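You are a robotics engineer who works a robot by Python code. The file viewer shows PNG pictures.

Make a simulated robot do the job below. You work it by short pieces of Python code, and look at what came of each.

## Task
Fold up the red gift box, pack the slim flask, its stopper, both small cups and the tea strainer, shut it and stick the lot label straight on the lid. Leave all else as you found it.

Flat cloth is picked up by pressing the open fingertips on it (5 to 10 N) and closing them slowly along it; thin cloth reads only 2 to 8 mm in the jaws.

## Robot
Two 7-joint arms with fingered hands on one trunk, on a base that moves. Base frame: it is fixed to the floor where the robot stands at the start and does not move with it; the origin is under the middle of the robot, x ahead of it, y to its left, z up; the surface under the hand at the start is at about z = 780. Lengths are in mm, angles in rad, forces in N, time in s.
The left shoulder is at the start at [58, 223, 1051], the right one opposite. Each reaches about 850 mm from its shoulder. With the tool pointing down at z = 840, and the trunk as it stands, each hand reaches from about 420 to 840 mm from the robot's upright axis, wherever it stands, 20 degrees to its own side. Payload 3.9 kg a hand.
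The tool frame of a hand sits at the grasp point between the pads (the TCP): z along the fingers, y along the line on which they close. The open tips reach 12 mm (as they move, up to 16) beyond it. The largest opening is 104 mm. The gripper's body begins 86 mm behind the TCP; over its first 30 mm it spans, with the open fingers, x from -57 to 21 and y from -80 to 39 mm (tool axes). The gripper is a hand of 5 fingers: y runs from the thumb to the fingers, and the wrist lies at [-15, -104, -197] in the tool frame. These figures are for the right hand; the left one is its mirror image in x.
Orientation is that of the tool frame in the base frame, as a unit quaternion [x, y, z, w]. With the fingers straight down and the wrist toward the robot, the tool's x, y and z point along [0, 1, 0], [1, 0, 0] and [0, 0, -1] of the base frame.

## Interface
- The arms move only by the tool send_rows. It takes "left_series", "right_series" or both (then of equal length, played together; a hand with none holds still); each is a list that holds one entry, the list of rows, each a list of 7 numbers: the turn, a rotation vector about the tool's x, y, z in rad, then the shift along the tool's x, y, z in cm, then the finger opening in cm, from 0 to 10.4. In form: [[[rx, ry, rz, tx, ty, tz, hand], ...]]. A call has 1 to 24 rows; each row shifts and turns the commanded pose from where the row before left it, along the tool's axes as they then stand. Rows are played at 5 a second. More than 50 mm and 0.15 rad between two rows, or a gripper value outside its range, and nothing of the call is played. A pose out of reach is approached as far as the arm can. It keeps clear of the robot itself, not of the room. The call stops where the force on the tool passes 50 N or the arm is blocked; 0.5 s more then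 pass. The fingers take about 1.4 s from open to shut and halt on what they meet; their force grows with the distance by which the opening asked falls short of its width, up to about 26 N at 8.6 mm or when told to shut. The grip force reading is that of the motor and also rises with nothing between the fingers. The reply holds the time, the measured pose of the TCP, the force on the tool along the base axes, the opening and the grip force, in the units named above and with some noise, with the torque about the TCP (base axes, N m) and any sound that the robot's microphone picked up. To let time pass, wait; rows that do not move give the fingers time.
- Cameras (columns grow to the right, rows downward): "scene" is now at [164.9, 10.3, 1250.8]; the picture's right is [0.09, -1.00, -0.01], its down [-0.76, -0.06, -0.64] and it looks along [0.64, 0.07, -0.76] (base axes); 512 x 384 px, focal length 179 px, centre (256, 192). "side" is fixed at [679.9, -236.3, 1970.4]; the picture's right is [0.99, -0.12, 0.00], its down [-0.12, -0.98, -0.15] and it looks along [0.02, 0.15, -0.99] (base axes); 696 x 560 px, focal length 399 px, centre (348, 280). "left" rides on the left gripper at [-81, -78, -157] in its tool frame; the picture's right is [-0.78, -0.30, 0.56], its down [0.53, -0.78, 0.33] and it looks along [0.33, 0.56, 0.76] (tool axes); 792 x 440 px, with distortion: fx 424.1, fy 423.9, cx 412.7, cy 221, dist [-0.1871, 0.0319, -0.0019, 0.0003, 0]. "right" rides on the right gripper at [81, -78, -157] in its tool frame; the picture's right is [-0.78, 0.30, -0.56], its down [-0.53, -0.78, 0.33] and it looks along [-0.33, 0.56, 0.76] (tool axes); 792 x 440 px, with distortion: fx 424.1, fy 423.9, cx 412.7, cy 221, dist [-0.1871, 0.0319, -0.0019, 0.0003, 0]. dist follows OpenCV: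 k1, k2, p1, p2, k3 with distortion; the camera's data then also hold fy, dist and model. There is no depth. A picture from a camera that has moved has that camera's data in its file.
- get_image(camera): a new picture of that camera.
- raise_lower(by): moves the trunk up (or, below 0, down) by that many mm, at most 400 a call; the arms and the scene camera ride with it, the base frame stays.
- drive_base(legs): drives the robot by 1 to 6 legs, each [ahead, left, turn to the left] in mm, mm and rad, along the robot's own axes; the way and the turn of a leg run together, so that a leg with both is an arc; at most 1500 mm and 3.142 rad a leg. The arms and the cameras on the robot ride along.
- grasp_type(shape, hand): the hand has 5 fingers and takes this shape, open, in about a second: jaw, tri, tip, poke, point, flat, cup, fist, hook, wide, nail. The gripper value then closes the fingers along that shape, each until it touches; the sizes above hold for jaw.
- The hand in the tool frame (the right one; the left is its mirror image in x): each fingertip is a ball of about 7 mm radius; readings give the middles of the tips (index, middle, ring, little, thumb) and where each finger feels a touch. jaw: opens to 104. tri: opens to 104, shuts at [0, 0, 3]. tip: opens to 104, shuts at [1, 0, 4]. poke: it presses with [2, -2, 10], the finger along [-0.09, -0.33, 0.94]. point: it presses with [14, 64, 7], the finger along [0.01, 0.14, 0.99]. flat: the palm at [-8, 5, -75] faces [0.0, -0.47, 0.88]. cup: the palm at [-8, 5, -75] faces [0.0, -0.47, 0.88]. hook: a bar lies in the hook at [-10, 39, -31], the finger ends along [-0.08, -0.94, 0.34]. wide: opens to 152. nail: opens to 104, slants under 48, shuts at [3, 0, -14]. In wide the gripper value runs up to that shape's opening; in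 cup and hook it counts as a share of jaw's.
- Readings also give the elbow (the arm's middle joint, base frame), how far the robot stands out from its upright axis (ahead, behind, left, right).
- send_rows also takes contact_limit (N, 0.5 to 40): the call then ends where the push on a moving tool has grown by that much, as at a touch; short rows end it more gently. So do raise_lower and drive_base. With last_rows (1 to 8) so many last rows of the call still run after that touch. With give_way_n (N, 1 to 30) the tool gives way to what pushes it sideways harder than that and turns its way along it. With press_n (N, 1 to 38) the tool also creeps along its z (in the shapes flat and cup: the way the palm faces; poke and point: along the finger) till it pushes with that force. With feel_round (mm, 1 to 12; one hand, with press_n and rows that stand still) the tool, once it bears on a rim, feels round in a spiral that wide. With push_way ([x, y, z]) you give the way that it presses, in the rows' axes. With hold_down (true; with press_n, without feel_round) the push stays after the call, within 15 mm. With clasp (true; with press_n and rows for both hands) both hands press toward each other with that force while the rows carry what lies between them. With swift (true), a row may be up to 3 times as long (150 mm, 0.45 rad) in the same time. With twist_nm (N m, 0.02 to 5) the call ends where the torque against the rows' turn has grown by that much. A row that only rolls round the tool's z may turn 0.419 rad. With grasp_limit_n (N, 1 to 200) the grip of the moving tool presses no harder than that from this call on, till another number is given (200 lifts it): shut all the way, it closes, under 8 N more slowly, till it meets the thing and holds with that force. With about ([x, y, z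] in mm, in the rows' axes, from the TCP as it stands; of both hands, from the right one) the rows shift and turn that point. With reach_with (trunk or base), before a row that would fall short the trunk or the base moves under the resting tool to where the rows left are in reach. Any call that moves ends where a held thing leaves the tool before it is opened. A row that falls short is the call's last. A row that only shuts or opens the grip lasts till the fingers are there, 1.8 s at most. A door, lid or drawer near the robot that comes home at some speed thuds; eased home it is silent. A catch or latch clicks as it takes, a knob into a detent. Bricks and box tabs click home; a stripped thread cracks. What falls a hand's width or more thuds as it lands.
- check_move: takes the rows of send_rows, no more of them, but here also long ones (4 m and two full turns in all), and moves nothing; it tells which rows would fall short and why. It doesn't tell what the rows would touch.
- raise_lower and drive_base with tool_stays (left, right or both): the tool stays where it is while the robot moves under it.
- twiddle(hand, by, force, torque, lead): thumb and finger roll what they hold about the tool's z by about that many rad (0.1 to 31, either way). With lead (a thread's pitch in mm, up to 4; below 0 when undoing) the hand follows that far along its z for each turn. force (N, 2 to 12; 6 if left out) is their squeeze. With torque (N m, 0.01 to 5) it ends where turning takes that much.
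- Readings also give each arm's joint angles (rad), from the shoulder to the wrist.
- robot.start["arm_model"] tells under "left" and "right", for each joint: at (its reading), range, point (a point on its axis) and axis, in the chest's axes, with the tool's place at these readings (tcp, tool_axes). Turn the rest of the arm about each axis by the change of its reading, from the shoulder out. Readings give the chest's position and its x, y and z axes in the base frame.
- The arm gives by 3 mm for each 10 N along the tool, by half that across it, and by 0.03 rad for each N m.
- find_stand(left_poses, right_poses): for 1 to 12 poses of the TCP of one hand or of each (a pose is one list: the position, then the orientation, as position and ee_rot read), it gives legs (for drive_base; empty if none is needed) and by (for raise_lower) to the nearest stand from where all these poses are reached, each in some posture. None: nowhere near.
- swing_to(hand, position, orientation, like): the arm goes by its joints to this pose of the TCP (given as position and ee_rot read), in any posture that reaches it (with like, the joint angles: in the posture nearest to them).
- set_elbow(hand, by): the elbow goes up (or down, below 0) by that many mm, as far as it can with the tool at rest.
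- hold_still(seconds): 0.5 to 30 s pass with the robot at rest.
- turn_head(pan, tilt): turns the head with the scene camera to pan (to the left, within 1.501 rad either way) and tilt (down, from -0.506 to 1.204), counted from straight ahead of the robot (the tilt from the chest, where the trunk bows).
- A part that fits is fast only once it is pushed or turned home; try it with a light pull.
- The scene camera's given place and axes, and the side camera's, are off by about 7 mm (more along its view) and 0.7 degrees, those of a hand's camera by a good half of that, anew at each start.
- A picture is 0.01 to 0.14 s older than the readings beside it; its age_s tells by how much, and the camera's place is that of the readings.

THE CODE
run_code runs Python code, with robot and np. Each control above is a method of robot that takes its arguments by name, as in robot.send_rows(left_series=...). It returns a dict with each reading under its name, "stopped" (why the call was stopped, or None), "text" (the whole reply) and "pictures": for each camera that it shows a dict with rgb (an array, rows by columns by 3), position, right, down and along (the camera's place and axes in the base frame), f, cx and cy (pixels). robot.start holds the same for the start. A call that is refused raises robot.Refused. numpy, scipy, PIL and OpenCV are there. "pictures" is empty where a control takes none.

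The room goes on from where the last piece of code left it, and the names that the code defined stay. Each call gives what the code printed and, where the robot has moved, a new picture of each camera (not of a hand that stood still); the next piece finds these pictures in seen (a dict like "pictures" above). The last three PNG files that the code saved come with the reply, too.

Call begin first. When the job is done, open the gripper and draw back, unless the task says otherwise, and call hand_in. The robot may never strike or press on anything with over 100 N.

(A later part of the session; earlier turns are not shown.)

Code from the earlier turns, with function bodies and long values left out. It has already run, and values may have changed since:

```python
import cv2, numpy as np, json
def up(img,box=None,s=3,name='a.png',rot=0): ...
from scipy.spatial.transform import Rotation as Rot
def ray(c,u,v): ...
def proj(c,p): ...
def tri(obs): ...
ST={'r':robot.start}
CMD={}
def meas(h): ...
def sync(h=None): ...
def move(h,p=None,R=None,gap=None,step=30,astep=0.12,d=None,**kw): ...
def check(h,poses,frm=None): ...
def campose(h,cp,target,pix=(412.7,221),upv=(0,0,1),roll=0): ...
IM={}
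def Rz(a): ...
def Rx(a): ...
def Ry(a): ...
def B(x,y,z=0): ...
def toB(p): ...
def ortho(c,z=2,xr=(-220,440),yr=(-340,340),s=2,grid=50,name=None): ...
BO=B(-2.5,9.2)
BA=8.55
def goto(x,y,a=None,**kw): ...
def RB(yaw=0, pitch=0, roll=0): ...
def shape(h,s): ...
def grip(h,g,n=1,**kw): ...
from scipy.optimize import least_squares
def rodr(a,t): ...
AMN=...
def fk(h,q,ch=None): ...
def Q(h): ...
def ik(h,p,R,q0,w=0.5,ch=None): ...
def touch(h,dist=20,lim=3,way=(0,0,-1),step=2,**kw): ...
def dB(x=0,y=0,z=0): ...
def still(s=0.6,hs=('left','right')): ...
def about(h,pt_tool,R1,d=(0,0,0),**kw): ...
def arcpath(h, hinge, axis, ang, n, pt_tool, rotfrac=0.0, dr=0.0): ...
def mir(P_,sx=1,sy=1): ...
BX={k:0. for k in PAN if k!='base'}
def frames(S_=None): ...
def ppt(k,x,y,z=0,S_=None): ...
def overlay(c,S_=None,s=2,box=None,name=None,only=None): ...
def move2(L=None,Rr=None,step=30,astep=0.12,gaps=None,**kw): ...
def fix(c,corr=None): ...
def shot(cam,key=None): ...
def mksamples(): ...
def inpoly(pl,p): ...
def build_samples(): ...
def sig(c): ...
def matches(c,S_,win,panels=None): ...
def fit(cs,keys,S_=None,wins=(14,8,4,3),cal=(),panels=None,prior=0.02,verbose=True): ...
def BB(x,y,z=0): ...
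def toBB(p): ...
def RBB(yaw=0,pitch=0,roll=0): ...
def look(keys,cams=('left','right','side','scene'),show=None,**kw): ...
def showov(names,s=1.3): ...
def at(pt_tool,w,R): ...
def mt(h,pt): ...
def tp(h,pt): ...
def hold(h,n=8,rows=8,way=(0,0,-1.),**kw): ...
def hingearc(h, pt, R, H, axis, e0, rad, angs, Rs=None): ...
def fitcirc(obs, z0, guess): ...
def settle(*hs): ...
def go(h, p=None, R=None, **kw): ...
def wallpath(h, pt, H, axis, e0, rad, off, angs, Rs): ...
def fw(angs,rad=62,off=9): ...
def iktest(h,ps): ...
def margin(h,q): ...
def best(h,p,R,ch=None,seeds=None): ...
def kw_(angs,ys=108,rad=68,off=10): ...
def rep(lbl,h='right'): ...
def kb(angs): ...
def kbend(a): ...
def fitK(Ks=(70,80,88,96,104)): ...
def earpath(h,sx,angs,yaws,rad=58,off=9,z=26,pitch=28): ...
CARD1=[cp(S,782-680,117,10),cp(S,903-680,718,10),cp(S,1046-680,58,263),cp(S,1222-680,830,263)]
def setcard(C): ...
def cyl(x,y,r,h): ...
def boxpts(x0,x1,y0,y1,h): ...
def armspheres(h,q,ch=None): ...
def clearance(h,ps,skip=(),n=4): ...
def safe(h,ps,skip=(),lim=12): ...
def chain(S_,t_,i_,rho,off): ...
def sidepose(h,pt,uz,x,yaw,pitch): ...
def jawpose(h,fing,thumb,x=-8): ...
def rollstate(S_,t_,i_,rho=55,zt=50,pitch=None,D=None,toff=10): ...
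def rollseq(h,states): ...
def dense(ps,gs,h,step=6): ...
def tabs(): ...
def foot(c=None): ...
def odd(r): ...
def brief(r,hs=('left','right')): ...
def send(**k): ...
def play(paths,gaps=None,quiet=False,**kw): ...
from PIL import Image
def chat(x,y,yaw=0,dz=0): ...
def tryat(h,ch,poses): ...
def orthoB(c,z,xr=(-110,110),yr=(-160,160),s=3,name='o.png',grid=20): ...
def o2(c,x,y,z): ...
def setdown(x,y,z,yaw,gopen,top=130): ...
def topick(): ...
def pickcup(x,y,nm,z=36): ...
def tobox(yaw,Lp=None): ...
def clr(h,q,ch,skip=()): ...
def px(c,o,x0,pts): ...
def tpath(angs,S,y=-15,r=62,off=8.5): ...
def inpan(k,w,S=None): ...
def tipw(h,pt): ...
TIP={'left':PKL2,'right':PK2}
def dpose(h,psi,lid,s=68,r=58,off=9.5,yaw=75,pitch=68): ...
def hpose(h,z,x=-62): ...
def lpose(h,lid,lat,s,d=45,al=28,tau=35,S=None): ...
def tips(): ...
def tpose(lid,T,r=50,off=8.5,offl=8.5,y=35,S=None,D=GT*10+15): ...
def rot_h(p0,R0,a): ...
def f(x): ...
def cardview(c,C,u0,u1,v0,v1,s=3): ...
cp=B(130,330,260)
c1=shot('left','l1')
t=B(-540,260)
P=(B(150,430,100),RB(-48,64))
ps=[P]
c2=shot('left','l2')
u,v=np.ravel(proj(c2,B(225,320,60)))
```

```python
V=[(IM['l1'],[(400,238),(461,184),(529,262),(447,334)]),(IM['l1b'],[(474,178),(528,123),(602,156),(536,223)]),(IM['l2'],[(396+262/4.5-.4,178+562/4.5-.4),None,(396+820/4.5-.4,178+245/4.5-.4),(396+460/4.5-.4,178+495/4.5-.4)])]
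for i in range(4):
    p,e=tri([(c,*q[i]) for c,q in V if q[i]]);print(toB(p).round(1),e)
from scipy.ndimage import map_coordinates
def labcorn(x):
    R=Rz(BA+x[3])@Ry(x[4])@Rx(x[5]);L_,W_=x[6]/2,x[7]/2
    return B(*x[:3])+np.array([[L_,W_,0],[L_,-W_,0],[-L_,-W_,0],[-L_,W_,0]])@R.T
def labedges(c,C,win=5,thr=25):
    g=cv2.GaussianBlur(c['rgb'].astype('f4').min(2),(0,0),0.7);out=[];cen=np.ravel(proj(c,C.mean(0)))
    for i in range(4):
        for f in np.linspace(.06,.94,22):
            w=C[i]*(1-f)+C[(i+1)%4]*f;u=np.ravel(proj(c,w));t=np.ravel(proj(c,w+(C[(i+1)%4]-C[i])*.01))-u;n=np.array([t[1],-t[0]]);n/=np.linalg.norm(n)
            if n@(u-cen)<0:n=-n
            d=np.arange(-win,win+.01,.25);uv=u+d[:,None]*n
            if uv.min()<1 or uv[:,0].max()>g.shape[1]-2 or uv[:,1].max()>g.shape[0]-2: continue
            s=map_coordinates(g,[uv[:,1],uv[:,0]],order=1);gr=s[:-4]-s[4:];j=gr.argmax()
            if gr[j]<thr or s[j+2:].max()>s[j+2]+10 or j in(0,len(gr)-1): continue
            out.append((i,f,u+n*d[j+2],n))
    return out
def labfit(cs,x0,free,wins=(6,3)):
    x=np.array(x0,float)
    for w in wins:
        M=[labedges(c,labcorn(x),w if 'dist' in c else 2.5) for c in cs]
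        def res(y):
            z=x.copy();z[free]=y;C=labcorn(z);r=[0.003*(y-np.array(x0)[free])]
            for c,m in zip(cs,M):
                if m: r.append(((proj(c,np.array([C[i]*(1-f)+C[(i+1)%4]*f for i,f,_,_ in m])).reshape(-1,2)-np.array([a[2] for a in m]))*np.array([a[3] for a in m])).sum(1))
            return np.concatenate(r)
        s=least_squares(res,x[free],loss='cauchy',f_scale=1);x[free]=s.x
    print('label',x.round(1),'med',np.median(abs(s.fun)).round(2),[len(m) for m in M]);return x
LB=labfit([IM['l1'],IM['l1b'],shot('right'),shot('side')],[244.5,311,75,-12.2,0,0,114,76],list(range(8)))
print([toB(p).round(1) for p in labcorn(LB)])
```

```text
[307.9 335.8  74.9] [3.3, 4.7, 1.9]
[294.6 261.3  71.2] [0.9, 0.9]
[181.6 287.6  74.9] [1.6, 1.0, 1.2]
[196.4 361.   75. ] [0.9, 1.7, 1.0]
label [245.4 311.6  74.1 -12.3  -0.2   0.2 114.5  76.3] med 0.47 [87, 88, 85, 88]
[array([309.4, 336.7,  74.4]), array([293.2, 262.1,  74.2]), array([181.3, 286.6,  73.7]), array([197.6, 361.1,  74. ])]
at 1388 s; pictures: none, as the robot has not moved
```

```python
def RU(yaw,tilt=0,roll=0):
    # palm up: tool z ahead (tilt>0 dips it), tool y down
    return Rz(BA+yaw)@Ry(tilt)@Rx(roll)@np.array([[0,0,1],[-1,0,0],[0,-1,0.]])
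print(np.linalg.det(RU(0)),RU(-BA).round(2))
rng=np.random.default_rng(0)
def sols(h,p,R,ch=None,n=40):
    rg=AMN[h]['rg'];out=[]
    for i in range(n):
        q0=rng.uniform(rg[:,0]+.2,rg[:,1]-.2);q0[:4]=[rng.uniform(.3,2),rng.uniform(0,1.2),rng.uniform(-1.8,0),1.3]
        q,e=ik(h,p,R,q0,w=0.05,ch=ch)
        if e<1: out.append((margin(h,q),q))
    return sorted(out,key=lambda t:-t[0])
pk=(B(201,321.3,74),RU(-12.3));pl=(BB(-42,-20,128),RU(BX['a'],25))
for nm,P,ch in [('pick',pk,chat(-540,220)),('place',pl,chat(-660,-20))]:
    print(nm)
    for m,q in sols('left',*P,ch=ch)[:8]: print('  ',round(m,2),q.round(1),toB(fk('left',q,ch)[2][3]).round())
print(Q('left').round(1))
```

```text
1.0 [[ 0.  0.  1.]
 [-1.  0.  0.]
 [ 0. -1.  0.]]
pick
   0.82 [ 1.3  0.4 -1.5  1.2  0.6 -0.7 -2.1] [-210.  556.  232.]
   0.82 [ 1.3  0.4 -1.5  1.2  0.6 -0.7 -2.1] [-210.  556.  231.]
   0.82 [ 1.3  0.4 -1.5  1.2  0.5 -0.8 -2.2] [-212.  555.  226.]
   0.82 [ 1.3  0.4 -1.5  1.2  0.5 -0.8 -2.2] [-212.  555.  225.]
   0.79 [ 1.3  0.4 -1.4  1.2  0.5 -0.8 -2.2] [-215.  554.  215.]
   0.79 [ 1.5  0.4 -1.8  1.2  0.6 -0.7 -1.9] [-198.  553.  272.]
   0.76 [ 1.2  0.4 -1.3  1.2  0.5 -0.8 -2.2] [-217.  552.  208.]
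   0.76 [ 1.5  0.4 -1.8  1.2  0.6 -0.6 -1.9] [-197.  552.  277.]
place
   0.63 [ 1.6  0.7 -1.5  1.9 -2.1  1.4  1.2] [-365.  405.  306.]
   0.63 [ 1.6  0.7 -1.6  1.9 -2.1  1.3  1.2] [-365.  405.  317.]
   0.63 [ 1.7  0.7 -1.6  1.9 -2.1  1.3  1.2] [-364.  405.  324.]
   0.63 [ 1.7  0.7 -1.7  1.9 -2.   1.3  1.2] [-364.  404.  332.]
   0.63 [ 1.7  0.7 -1.7  1.9 -2.   1.3  1.2] [-363.  403.  343.]
   0.63 [ 1.8  0.7 -1.8  1.9 -2.   1.2  1.2] [-363.  403.  348.]
   0.63 [ 1.9  0.7 -1.9  1.9  1.2 -1.2 -1.9] [-363.  397.  375.]
   0.6 [ 1.5  0.7 -1.5  1.9 -2.1  1.4  1.1] [-366.  404.  293.]
[ 0.8  0.4 -0.2  1.   2.2 -0.9 -1.7]
at 1388 s; pictures: none, as the robot has not moved
```

```python
move('right',BB(-90,-260,200),RBB(40,10),quiet=True)
move('left',B(80,470,230),RB(-30,40),quiet=True)
shape('left','tri')
ps=[(B(80,470,240),RU(-20,35,rr)) for rr in (-160,-130,-100,-70,-40,-10)]+[(B(90,400,200),RU(-12.3,15,0))]
ps2=[(B(80,470,240),RU(-20,35,rr)) for rr in (160,130,100,70,40,10)]+[(B(90,400,200),RU(-12.3,15,0))]
print(Q('left').round(1))
for P in (ps,ps2):
    iktest('left',P);print(check('left',P).split('\n')[0])
```

```text
[ 1.   0.9 -0.7  1.8  1.  -0.6  0.2]
left [ 0.9  1.  -0.7  1.8  0.9 -0.2  0. ] 0.0 elbow [-354.  749.  212.] wrist [-105.  590.  277.]
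left [ 1.   1.  -0.8  1.7  1.9 -0.5 -1.3] 0.1 elbow [-336.  745.  227.] wrist [-71. 620. 308.]
left [ 1.2  0.9 -0.8  1.5  1.9 -1.  -1.8] 0.0 elbow [-303.  728.  246.] wrist [-38. 625. 350.]
left [ 1.4  0.8 -0.9  1.4  1.8 -1.3 -2.1] 0.0 elbow [-271.  709.  276.] wrist [-13. 603. 394.]
left [ 1.5  0.7 -1.   1.4  1.7 -1.5 -2.4] 0.0 elbow [-250.  690.  306.] wrist [ -4. 560. 427.]
left [ 1.6  0.7 -1.2  1.4  1.5 -1.6 -2.7] 0.0 elbow [-239.  678.  329.] wrist [-14. 508. 439.]
left [ 1.5  0.7 -1.2  1.8  1.  -1.4 -2.3] 0.0 elbow [-235.  667.  283.] wrist [-73. 420. 352.]
every row is in reach
left [ 0.6  0.5 -0.2  2.   0.2 -0.8  0.7] 0.0 elbow [-348.  631.   81.] wrist [-135.  525.  268.]
left [ 0.6  0.2 -0.1  2.  -0.2 -1.1  1. ] 0.0 elbow [-325.  532.   57.] wrist [-138.  475.  289.]
left [ 0.7 -0.1 -0.1  2.  -0.4 -1.5  1.3] 0.0 elbow [-294.  453.   76.] wrist [-124.  437.  326.]
left [ 0.9 -0.3  0.   1.9 -0.6 -1.7  1.6] 0.0 elbow [-262.  400.  119.] wrist [-95. 424. 371.]
left [ 1.1 -0.3  0.2  1.7 -0.7 -2.   1.9] 0.0 elbow [-234.  373.  171.] wrist [-61. 438. 411.]
left [ 1.2 -0.4  0.4  1.5 -0.6 -2.   2.3] 41.3 elbow [-220.  375.  195.] wrist [-26. 472. 407.]
left [ 0.9 -0.4  0.1  1.8 -0.2 -1.9  2.8] 0.0 elbow [-268.  371.  125.] wrist [-73. 420. 352.]
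left hand would fall short: row 6, 7 (row 6: the arm would meet the robot's body; short by 0.0 mm and 0.367 rad; another posture of the arm reaches the last pose; with reach_with the robot looks for a place from which the rows are in reach)
at 1393 s; pictures: scene, right, left, side
```

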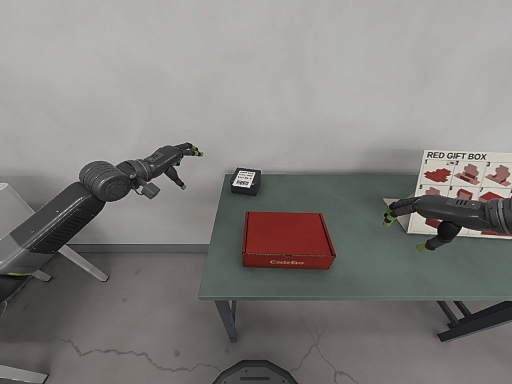

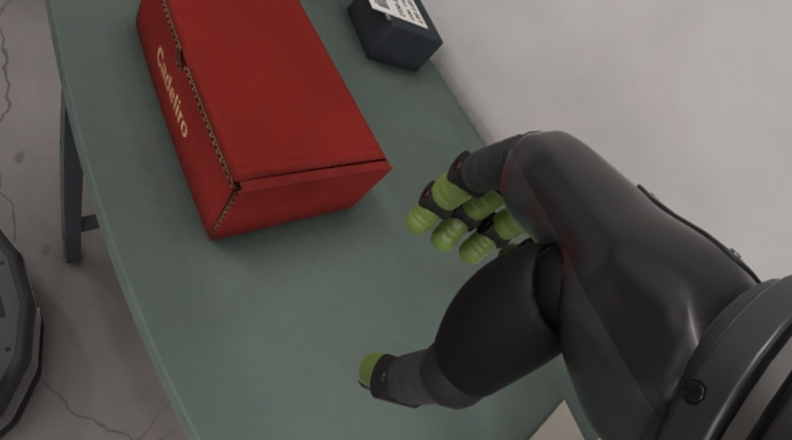

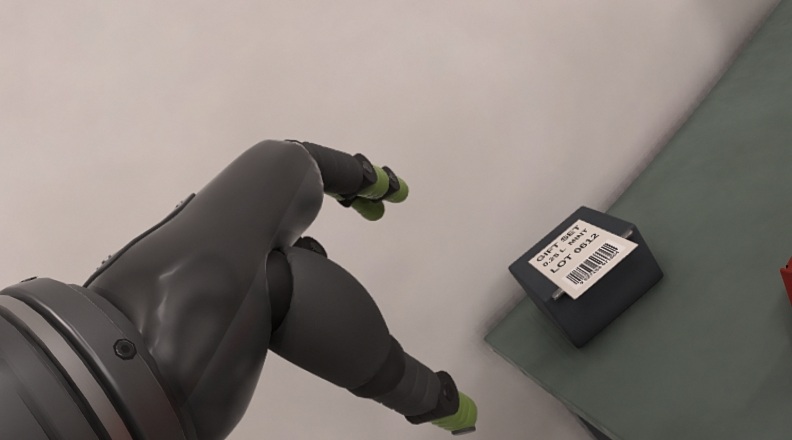

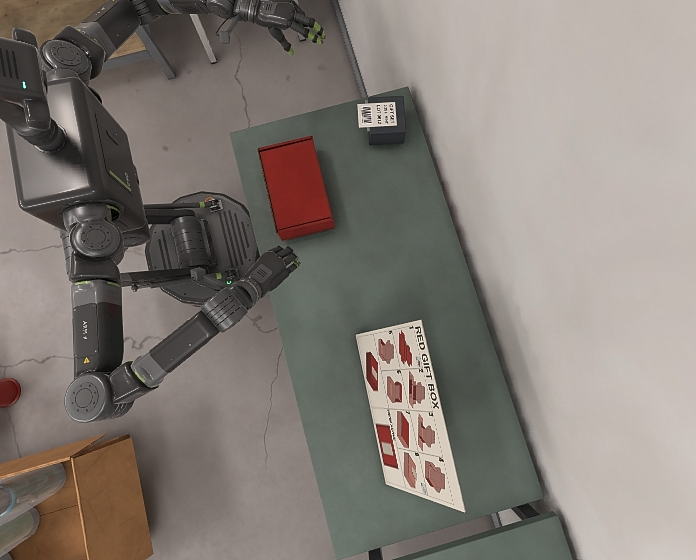

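```python
ps=[(B(80,470,220),RU(-20,22,rr)) for rr in (-160,-130,-100,-70,-40,-10)]+[(B(100,380,180),RU(-12.3,8,0))]
safe('left',ps)
for p_ in ps:
    r=move('left',*p_,gap=2.4,quiet=True)
    if r.get('bad'): break
RG=RU(LB[3],0);uL=dB(np.cos(np.radians(LB[3])),np.sin(np.radians(LB[3])),0);E=labcorn(LB)[2:].mean(0);print(toB(E))
ps=[(E-uL*40+[0,0,45],RG),(E-uL*35,RG),(E+uL*9,RG)];safe('left',ps,skip=('disp',));iktest('left',ps)
go('left',*ps[0],step=15);r=move('left',*ps[1],step=6,contact_limit=3);go('left',*ps[1])
print(Q('left').round(1),ST['r']['left_fingertips'])
cl=shot('left');LB2=labfit([cl,IM['l1'],shot('right')],LB,[0,1,2,3]);up(cl['rgb'],(330,100,690,400),3,'a.png')
```

```text
left every row is in reach {}
[189.48 323.83  73.86]
left every row is in reach {}
left [ 1.8  0.4 -2.1  1.5 -2.6  0.7  1.6] 0.0 elbow [-192.  588.  358.] wrist [-45. 360. 223.]
left [ 1.6  0.4 -2.1  1.4 -2.7  0.7  1.6] 0.0 elbow [-189.  578.  326.] wrist [-41. 359. 178.]
left [ 1.6  0.2 -2.1  1.2 -2.5  0.6  1.5] 0.0 elbow [-180.  544.  321.] wrist [  2. 349. 178.]
t=1409.7
 left: pBB=[195.6 172.4  75.1] err=[-0.1 -0.5  1.2] F=[-0.7  0.4  0.2] gap=21.0 g=0.0
[ 1.7  0.4 -2.1  1.5 -2.6  0.7  1.6] [[-7.7, 19.4, 3.9], [9.6, 19.0, 3.7], [24.7, -6.9, -55.0], [37.3, -8.5, -62.0], [0.7, -20.7, 3.8]]
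label [244.3 310.8  74.9 -12.6  -0.2   0.2 114.5  76.3] med 0.48 [66, 87, 44]
at 1411 s; pictures: scene, left, side, a.png
```

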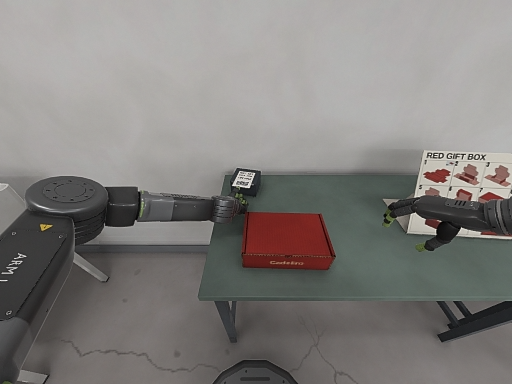

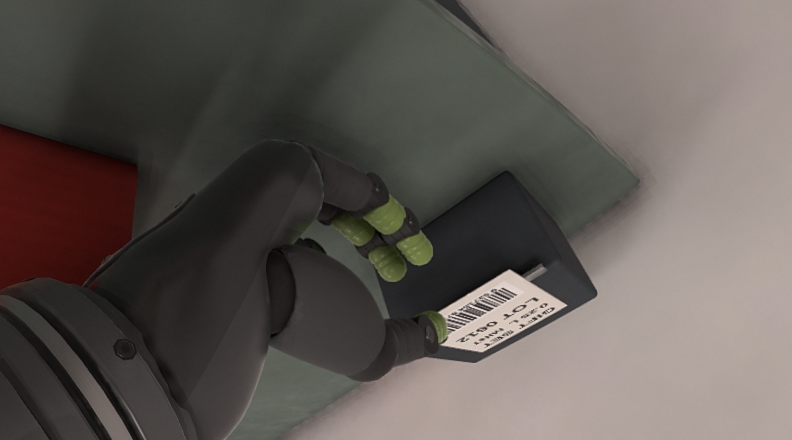

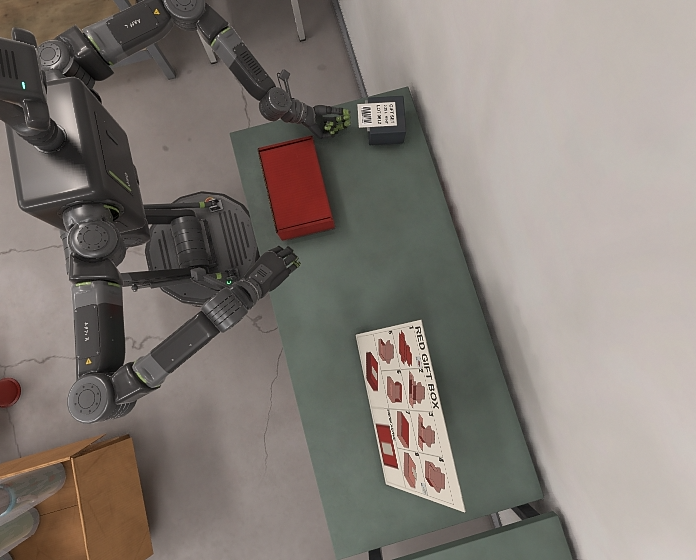

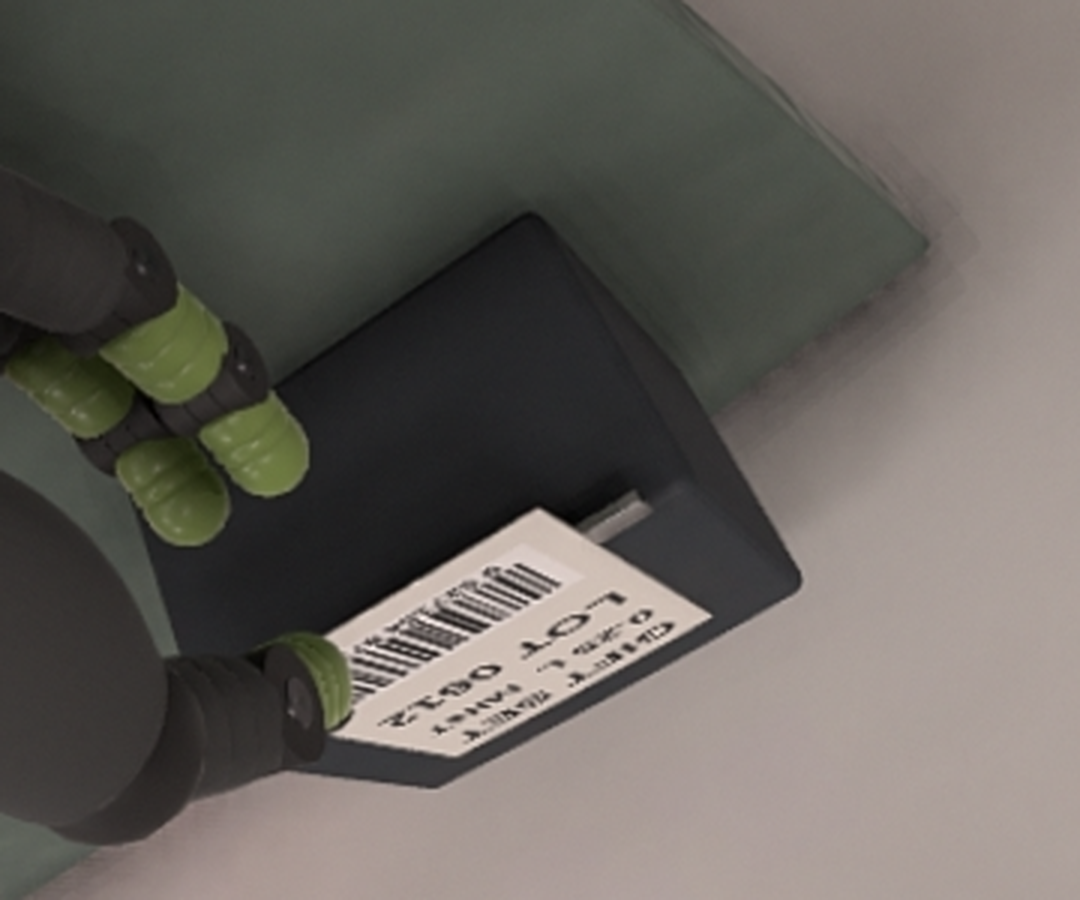

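```python
E=labcorn(0.5*(LB+LB2))[2:].mean(0);print(toB(E))
r=move('left',E+uL*7+[0,0,-0.5],RG,step=4,contact_limit=2.5)
if not r['stopped']:
    settle('left');print(toB(CMD['left'][0]).round(1))
    grip('left',0,n=4,grasp_limit_n=14)
    rep('pinched','left');print(ST['r']['left_fingertips'])
cl=shot('left');up(cl['rgb'],(330,140,690,440),3,'a.png')
```

```text
[188.95 323.56  74.24]
t=1413.4
 left: pBB=[236.1 166.6  73.6] err=[-0.4  1.6 -0.1] F=[ 0.1  1.3 -0.3] gap=21.0 g=0.1
[195.5 323.4  73.8]
t=1415.8
 left: pBB=[237.5 166.6  75.6] err=[1.3 0.1 1.8] F=[ 1.6 -0.1  2.4] gap=0.0 g=14.0
  | left_touch: [[-7.9, 0.0, 3.1], [10.3, 0.4, 2.5], -, -, [0.5, 0.2, 2.8]]
pinched R [ 0.4 -0.2  0.1] L [ 1.  -0.1  2.2] [[-8.4, 0.2, 3.1], [10.0, 0.1, 3.4], None, None, [0.6, -0.6, 3.5]]
[[-8.1, 4.8, 3.2], [9.8, 5.7, 3.2], [24.9, -4.8, -65.1], [36.7, -6.0, -71.3], [0.2, -5.8, 2.0]]
at 1417 s; pictures: scene, left, side, a.png
```

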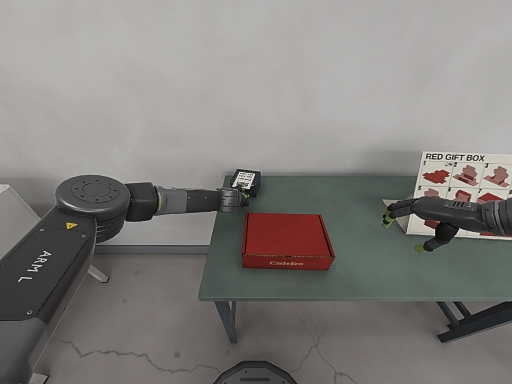

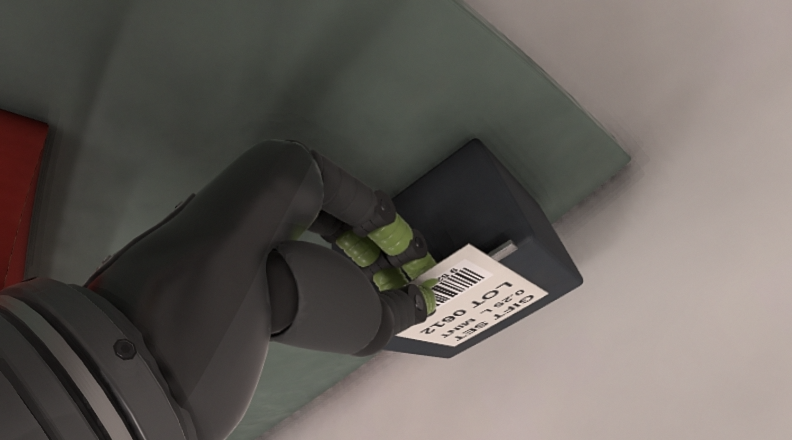

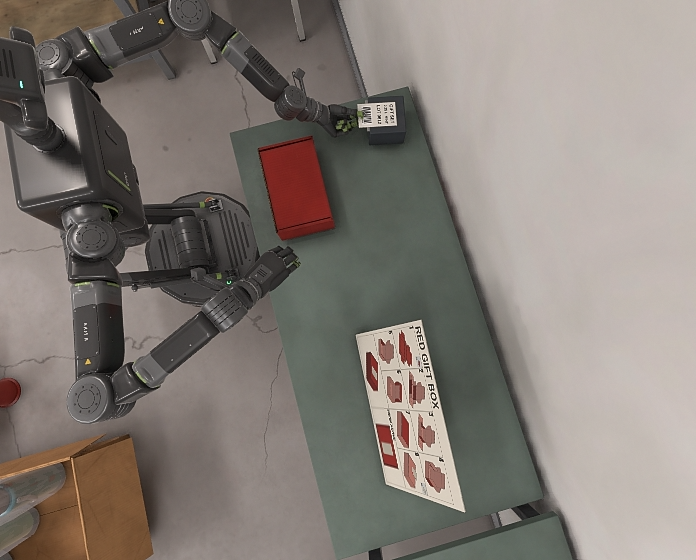

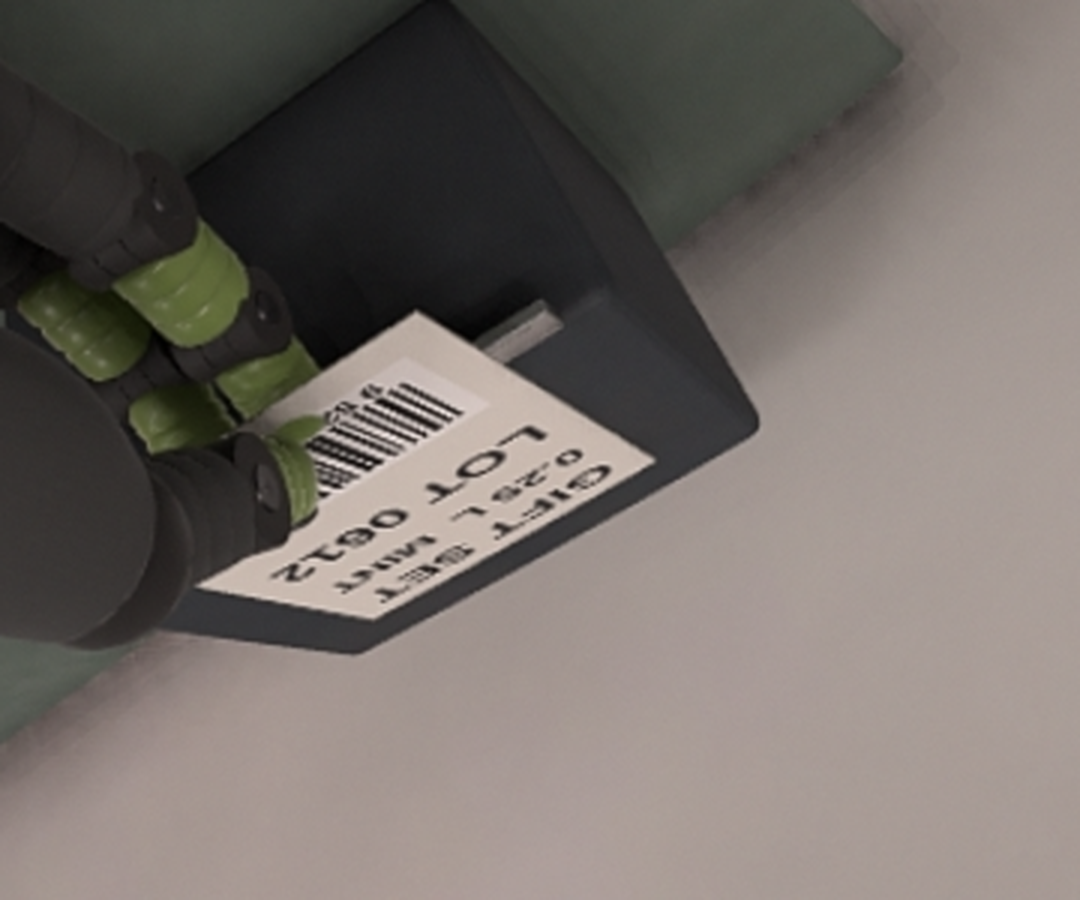

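```python
sync('left')
r=move('left',d=-uL*5+[0,0,7],step=1.5,contact_limit=7);rep('peel1','left')
cl=shot('left');up(cl['rgb'],(330,140,690,440),3,'a.png')
```

```text
t=1418.4
 left: pBB=[231.3 165.5  81.2] err=[-1.3 -2.  -1.4] F=[0.7 0.7 0.1] gap=0.0 g=14.3
  | left_touch: [[-7.7, 0.9, 3.4], [8.8, 0.7, 3.6], -, -, [-0.8, 0.3, 2.7]]
peel1 R [-0.4 -0.4  1. ] L [ 1.7  0.8 -0.2] [[-8.5, 1.7, 5.3], [9.8, 0.9, 2.5], None, None, [-0.3, 1.0, 3.2]]
at 1419 s; pictures: scene, left, side, a.png
```

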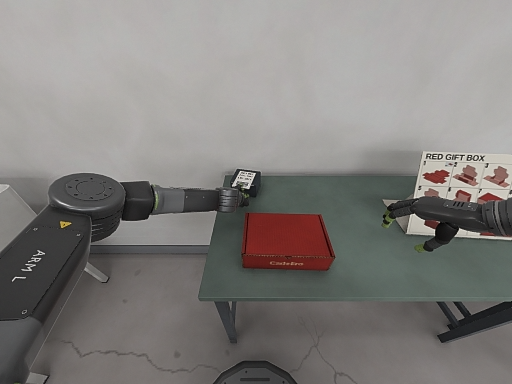

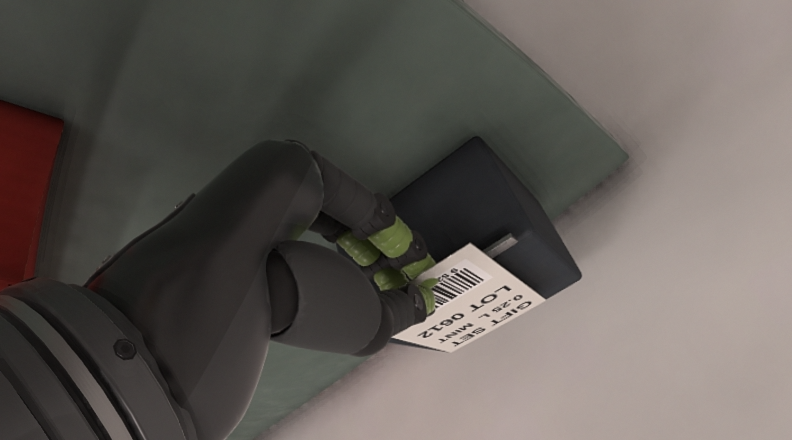

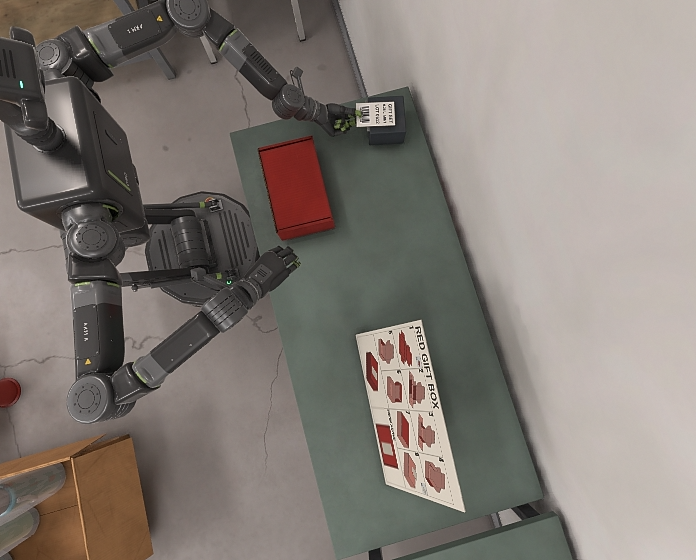

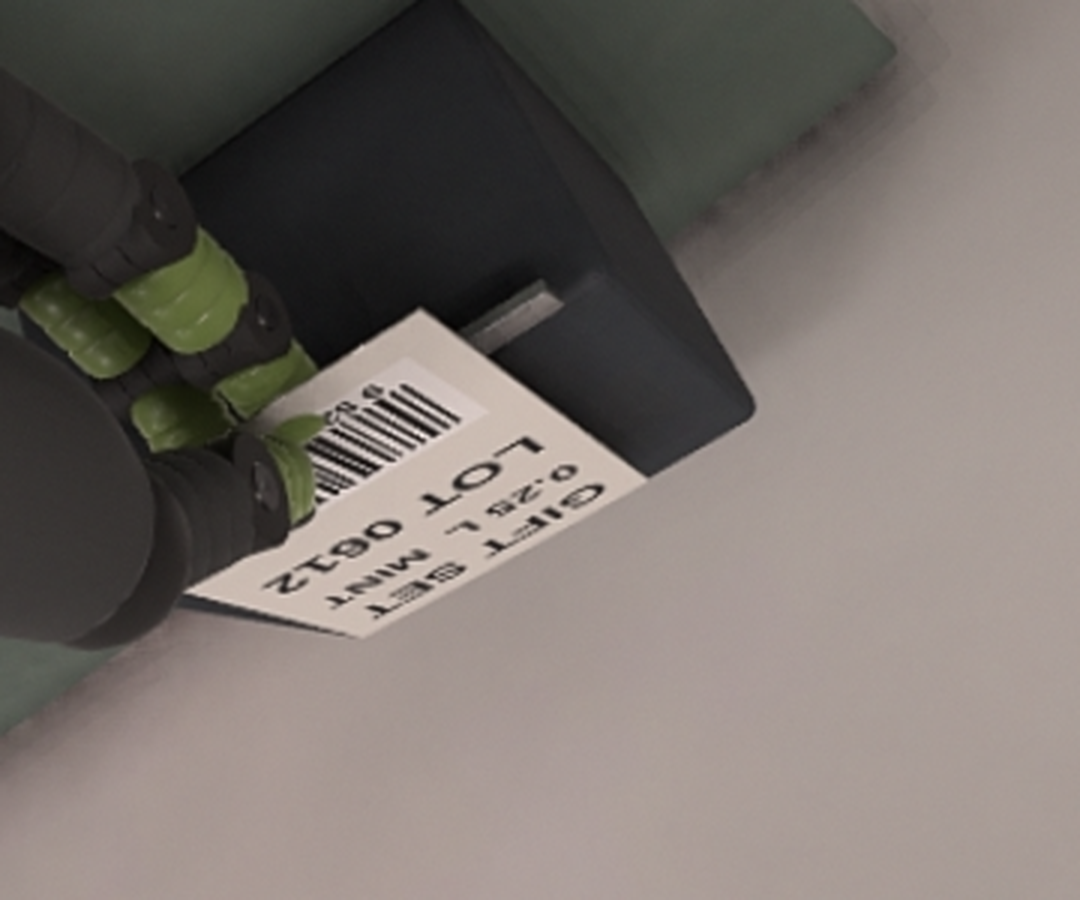

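```python
r=move('left',d=-uL*30+[0,0,85],step=8);print(Q('left').round(2))
pl=(BB(-41,-19.6,127),RU(BX['a'],27));ph=(BB(-41,-19.6,175),RU(BX['a'],20))
pin=at(TIP['right'],BB(44,-19.6,96),RBB(65,15))
for s in [(-610,40),(-620,-20),(-630,80),(-600,-40)]:
    print(s);ch=chat(*s);tryat('left',ch,{'high':ph,'place':pl,'back':(pl[0]+dB(-60,0,10),pl[1])});tryat('right',ch,{'pin':pin})
```

```text
t=1422.2
 left: pBB=[202.  171.2 166.6] err=[-1.1 -1.6 -1. ] F=[-0.6 -0.   0.8] gap=0.0 g=14.2
  | left_touch: [[-7.0, 1.1, 3.2], [9.0, 1.3, 2.4], -, -, [0.0, -0.3, 3.2]]
[ 1.88  0.37 -2.1   1.52 -2.39  0.73  1.5 ]
(-610, 40)
   high [ 2.1  0.5 -2.1  2.1 -2.   1.1  1.6] 0.0 m 0.44 elb [-308.  408.  458.]
   place [ 2.   0.5 -2.1  2.  -1.9  1.1  1.6] 0.0 m 0.46 elb [-295.  401.  435.]
   back [ 2.1  0.5 -2.1  2.2 -1.9  1.1  1.7] 0.0 m 0.31 elb [-305.  407.  453.]
   pin [ 1.4  0.2 -1.4  1.1  1.5 -0.7 -0.3] 0.0 m 0.6 elb [-256. -230.  261.]
(-620, -20)
   high [ 2.2  0.7 -2.1  2.1 -2.   1.1  1.5] 0.0 m 0.42 elb [-348.  398.  450.]
   place [ 2.1  0.7 -2.2  2.  -1.9  1.   1.4] 0.0 m 0.4 elb [-333.  389.  432.]
   back [ 2.2  0.7 -2.2  2.2 -1.9  1.1  1.6] 0.0 m 0.28 elb [-350.  402.  446.]
   pin [ 1.5 -0.  -1.4  0.9  1.6 -0.7 -0.3] 0.0 m 0.4 elb [-262. -224.  268.]
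(-630, 80)
   high [ 2.1  0.4 -2.   1.9 -1.9  1.1  1.6] 0.0 m 0.53 elb [-308.  410.  453.]
   place [ 2.   0.4 -2.   1.9 -1.8  1.1  1.5] 0.0 m 0.52 elb [-296.  405.  427.]
   back [ 2.1  0.4 -2.1  2.1 -1.9  1.1  1.7] 0.0 m 0.44 elb [-306.  410.  448.]
   pin [ 1.4  0.3 -1.4  1.1  1.6 -0.7 -0.4] 0.0 m 0.65 elb [-279. -207.  261.]
(-600, -40)
   high [ 2.2  0.8 -2.2  2.2 -2.   1.1  1.5] 0.0 m 0.33 elb [-347.  399.  448.]
   place [ 2.1  0.7 -2.2  2.1 -1.9  1.   1.4] 0.0 m 0.37 elb [-330.  389.  433.]
   back [ 2.2  0.8 -2.2  2.3 -2.   1.1  1.6] 0.0 m 0.2 elb [-349.  404.  444.]
   pin [ 1.5 -0.  -1.4  1.   1.5 -0.7 -0.2] 0.0 m 0.39 elb [-242. -240.  268.]
at 1422 s; pictures: scene, left, side
```

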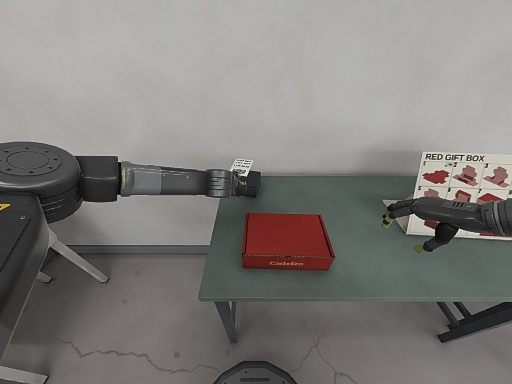

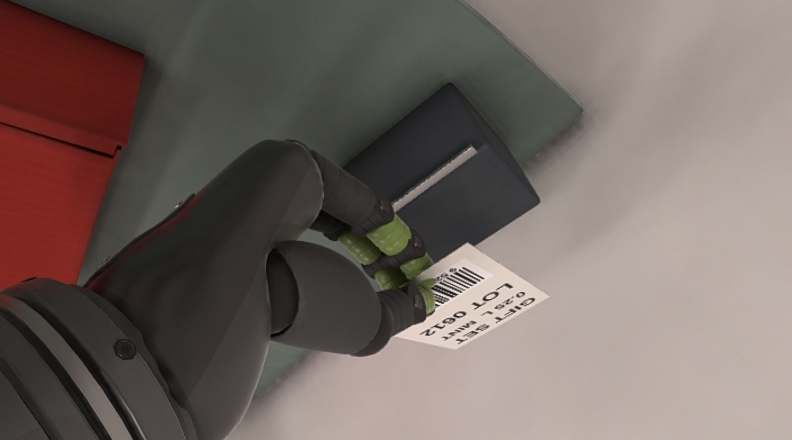

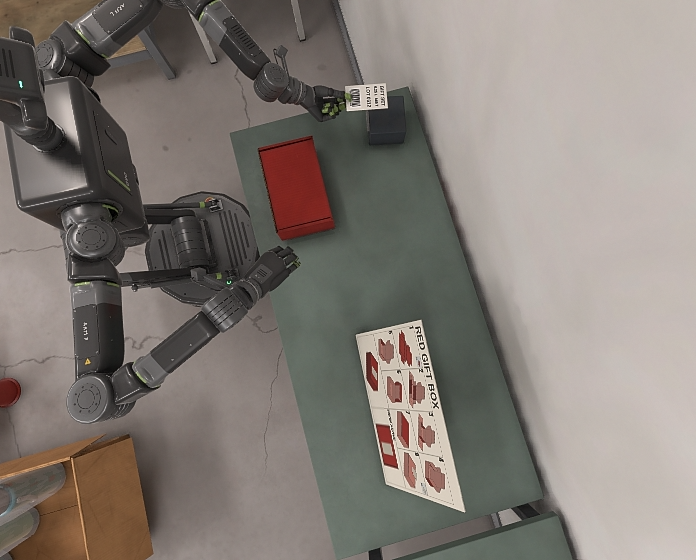

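```python
t=B(-630,80);goto(t[0],t[1])
safe('left',[ph]);go('left',*ph,step=12,astep=0.06)
shape('right','poke')
V_=at(TIP['right'],BB(44,-120,170),RBB(65,10));safe('right',[V_],lim=25);go('right',*V_)
settle();TIP['right']=np.array(ST['r']['right_fingertips'][0]);print(TIP['right'],Q('left').round(2))
BX.update(K=90,lid=91,T=88,dL=90,dR=90)
cs=look(['x','y','a'],show=['left','right'],panels=['base','F','K','SL','SR','tL','tR'])
def labguess():
    p,R=meas('left');c=toB(p+R@np.array([0.5,-2,50]));z=Rz(BA).T@R[:,2]
    return np.array([*c,np.degrees(np.arctan2(z[1],z[0])),np.degrees(np.arcsin(-z[2]))-2.5,0,114.5,76.3])
LH=labfit(cs[:2]+[cs[2]],labguess(),[0,1,2,3,4,5],wins=(10,6,3))
p,R=meas('left');CT=(labcorn(LH)-p)@R;print(CT.round(1))
```

```text
t=1424.5
 left: pBB=[115.1 -11.7 167.2] err=[0. 0. 0.] F=[0.3 0.1 0.1] gap=0.0 g=14.1
 right: pBB=[-177.5 -441.5  201.9] err=[0. 0. 0.] F=[ 0.9  0.1 -0.4] gap=62.5 g=0.1
  | left_touch: [[-6.9, 1.0, 3.1], [8.3, 0.7, 2.8], -, -, [0.0, 0.2, 3.3]]
[4.6, 69.1, 0.149] [714.0, 402.0, 403.0, 617.0]
left every row is in reach {}
right every row is in reach {}
[1.3 2.  2.7] [ 2.08  0.4  -2.02  1.94 -1.92  1.14  1.61]
fit {'x': -46.3, 'y': 163.4, 'a': -1.6} med 0.49 {'K': 83, 'SL': 95, 'tL': 66, 'SR': 80, 'tR': 26, 'base': 81, 'F': 81} {}
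label [-40.1 144.3 160.2  -1.5  18.9  -0.8 114.5  76.3] med 0.31 [56, 70, 79]
[[-37.5  -2.7 105.2]
 [ 38.8  -4.  106.3]
 [ 40.5  -2.   -8.2]
 [-35.8  -0.6  -9.3]]
at 1436 s; pictures: scene, right, left, side, a.png
```

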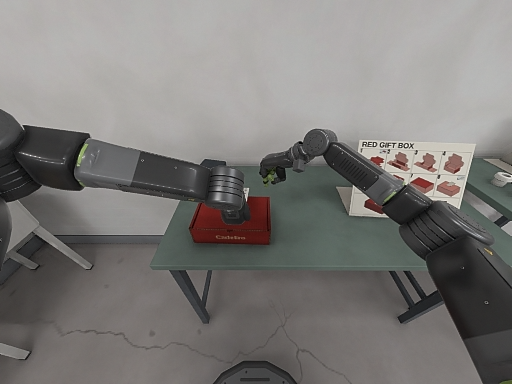

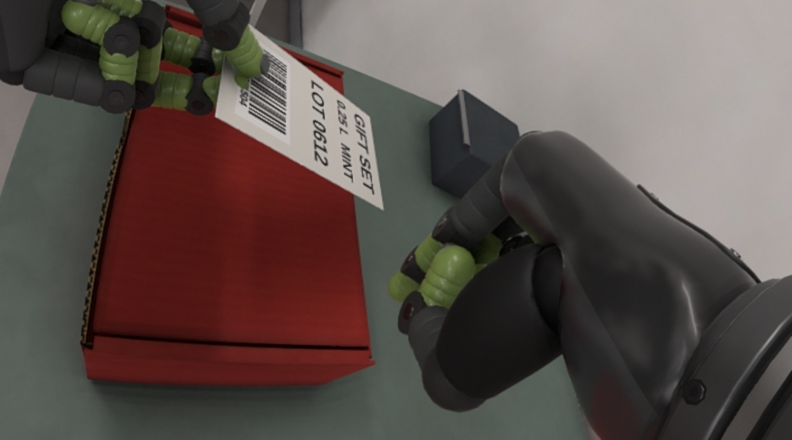

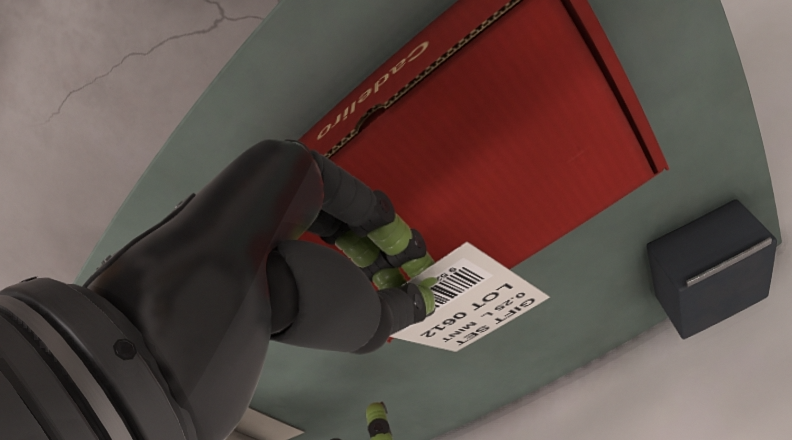

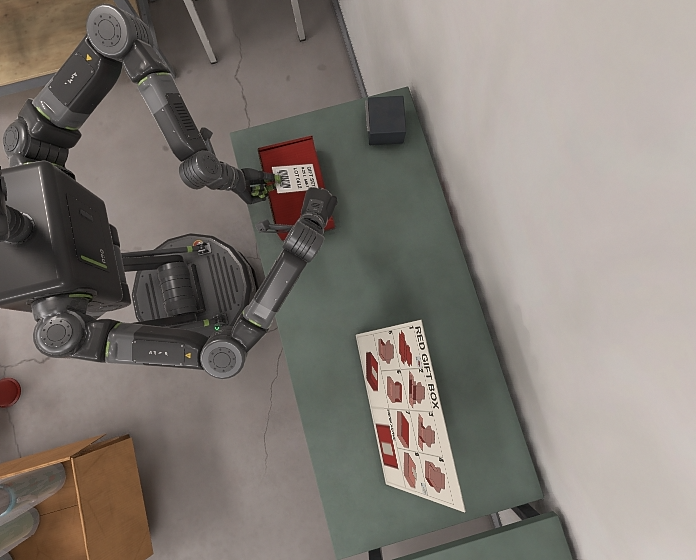

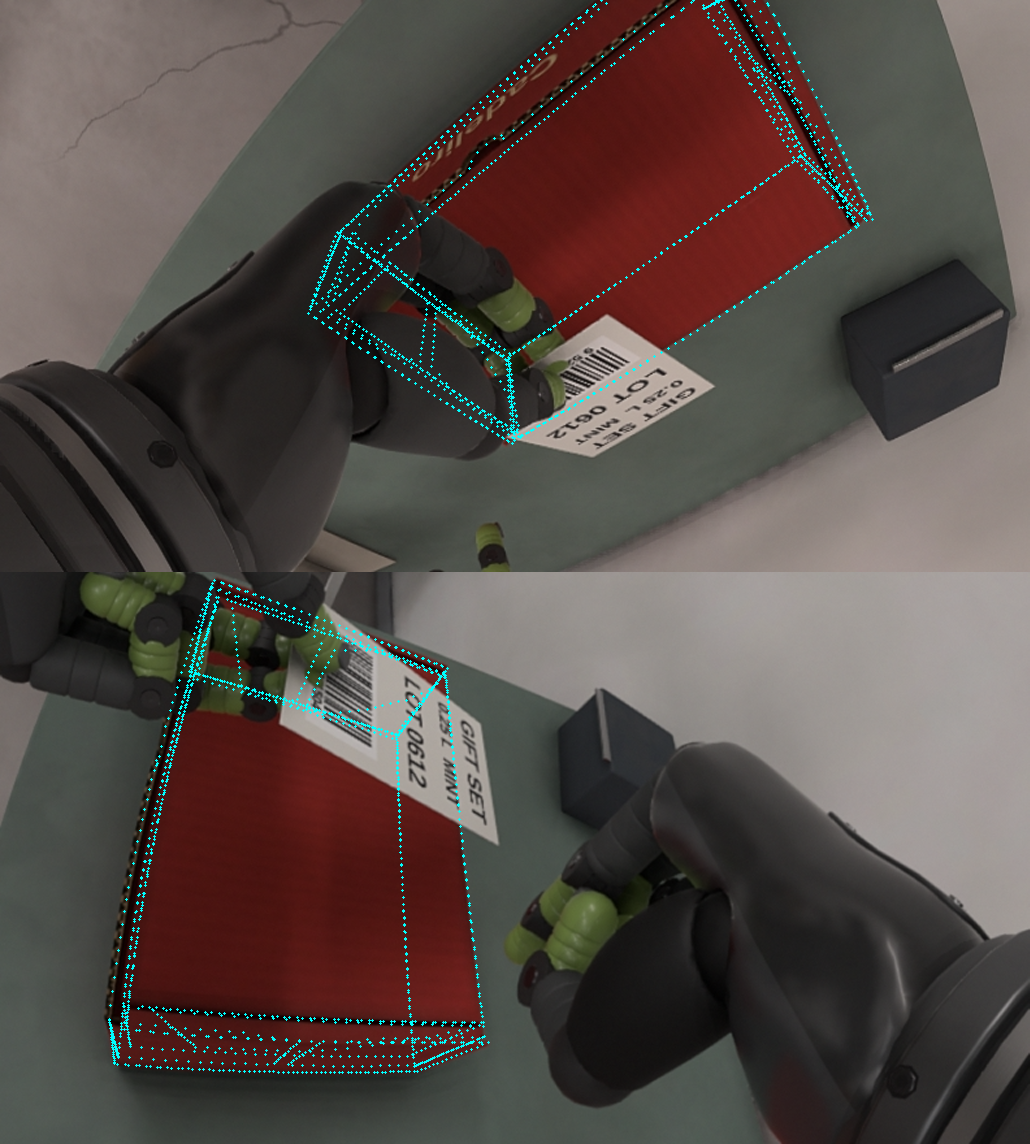

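```python
p,R=meas('left');cr_=IM['right']
def onplane_tool(c,u,v,x):
    o,d=ray(c,u,v);o=R.T@(o-p);d=R.T@d;return (o+d*(x-o[0])/d[0]).round(1)
for nm,uv,x in [('DIP',(198,100),16),('PIP',(116,97),19),('PIP low',(108,111),12),('prox low',(30,88),14)]: print(nm,onplane_tool(cr_,*uv,x))
def Kabsch(A,Bm):
    a,b=A.mean(0),Bm.mean(0);U,S_,Vt=np.linalg.svd((A-a).T@(Bm-b));D=np.diag([1,1,np.linalg.det(Vt.T@U.T)]);Rm=Vt.T@D@U.T;return b-Rm@a,Rm
def labpose(th,h,x=57.25,y=-19.6,dyaw=0):
    Rm=Rz(BA+BX['a']+dyaw)@Ry(th);far=BB(x,y,83.2+h)
    W=far+np.array([[0,38.15,0],[0,-38.15,0],[-114.5,-38.15,0],[-114.5,38.15,0]])@Rm.T
    return Kabsch(CT,W)
for th in (22,25,28):
    pp,RR=labpose(th,0);print(th,toBB(pp).round(1),[toBB(pp+RR@np.array(q)).round(0) for q in [(0,30,5),(0,48,-15),(0,46,-40)]])
P=labpose(26,10);safe('left',[P,labpose(26,0)]);r=move('left',*P,step=5,astep=0.04,contact_limit=2.5);go('left',*P)
cs=look(['x','y','a'],panels=['base','F','K','SL','SR','tL','tR'])
LH=labfit(cs[:3],labguess(),[0,1,2,3,4,5],wins=(10,6,3));print([toBB(q).round(1) for q in labcorn(LH)],LH[3]-BX['a'])
```

```text
DIP [16.  17.7 -7.1]
PIP [ 19.   39.4 -37.3]
PIP low [ 12.   58.6 -34. ]
prox low [ 14.   68.  -71.1]
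22 [-41.3 -17.4 121.5] [array([-48., -17.,  92.]), array([-74., -16.,  83.]), array([-96., -16.,  95.])]
25 [-39.2 -17.4 126.6] [array([-48., -17.,  97.]), array([-74., -16.,  90.]), array([-95., -16., 103.])]
28 [-36.8 -17.4 131.6] [array([-47., -17., 103.]), array([-73., -16.,  97.]), array([-94., -16., 111.])]
left every row is in reach {}
t=1438.3
 left: pBB=[-38.  -17.2 138.5] err=[0.4 0.2 0.2] F=[-0.3 -0.4 -0.1] gap=0.0 g=14.1
  | left_touch: [[-7.2, 0.3, 3.5], [10.3, 0.5, 3.0], -, -, [0.2, -0.4, 2.1]]
fit {'x': -46.4, 'y': 164.1, 'a': -1.8} med 0.62 {'K': 116, 'SL': 110, 'tL': 72, 'SR': 90, 'tR': 35, 'base': 82, 'F': 81} {}
label [-40.3 145.5 118.3  -0.9  25.1   3.  114.5  76.3] med 0.24 [41, 71, 69]
[array([58.8, 20.5, 95.8]), array([ 58.2, -55.7,  92.2]), array([-45.5, -57.3, 140.8]), array([-44.9,  18.9, 144.4])] 0.850786461783863
at 1440 s; pictures: scene, left, side
```

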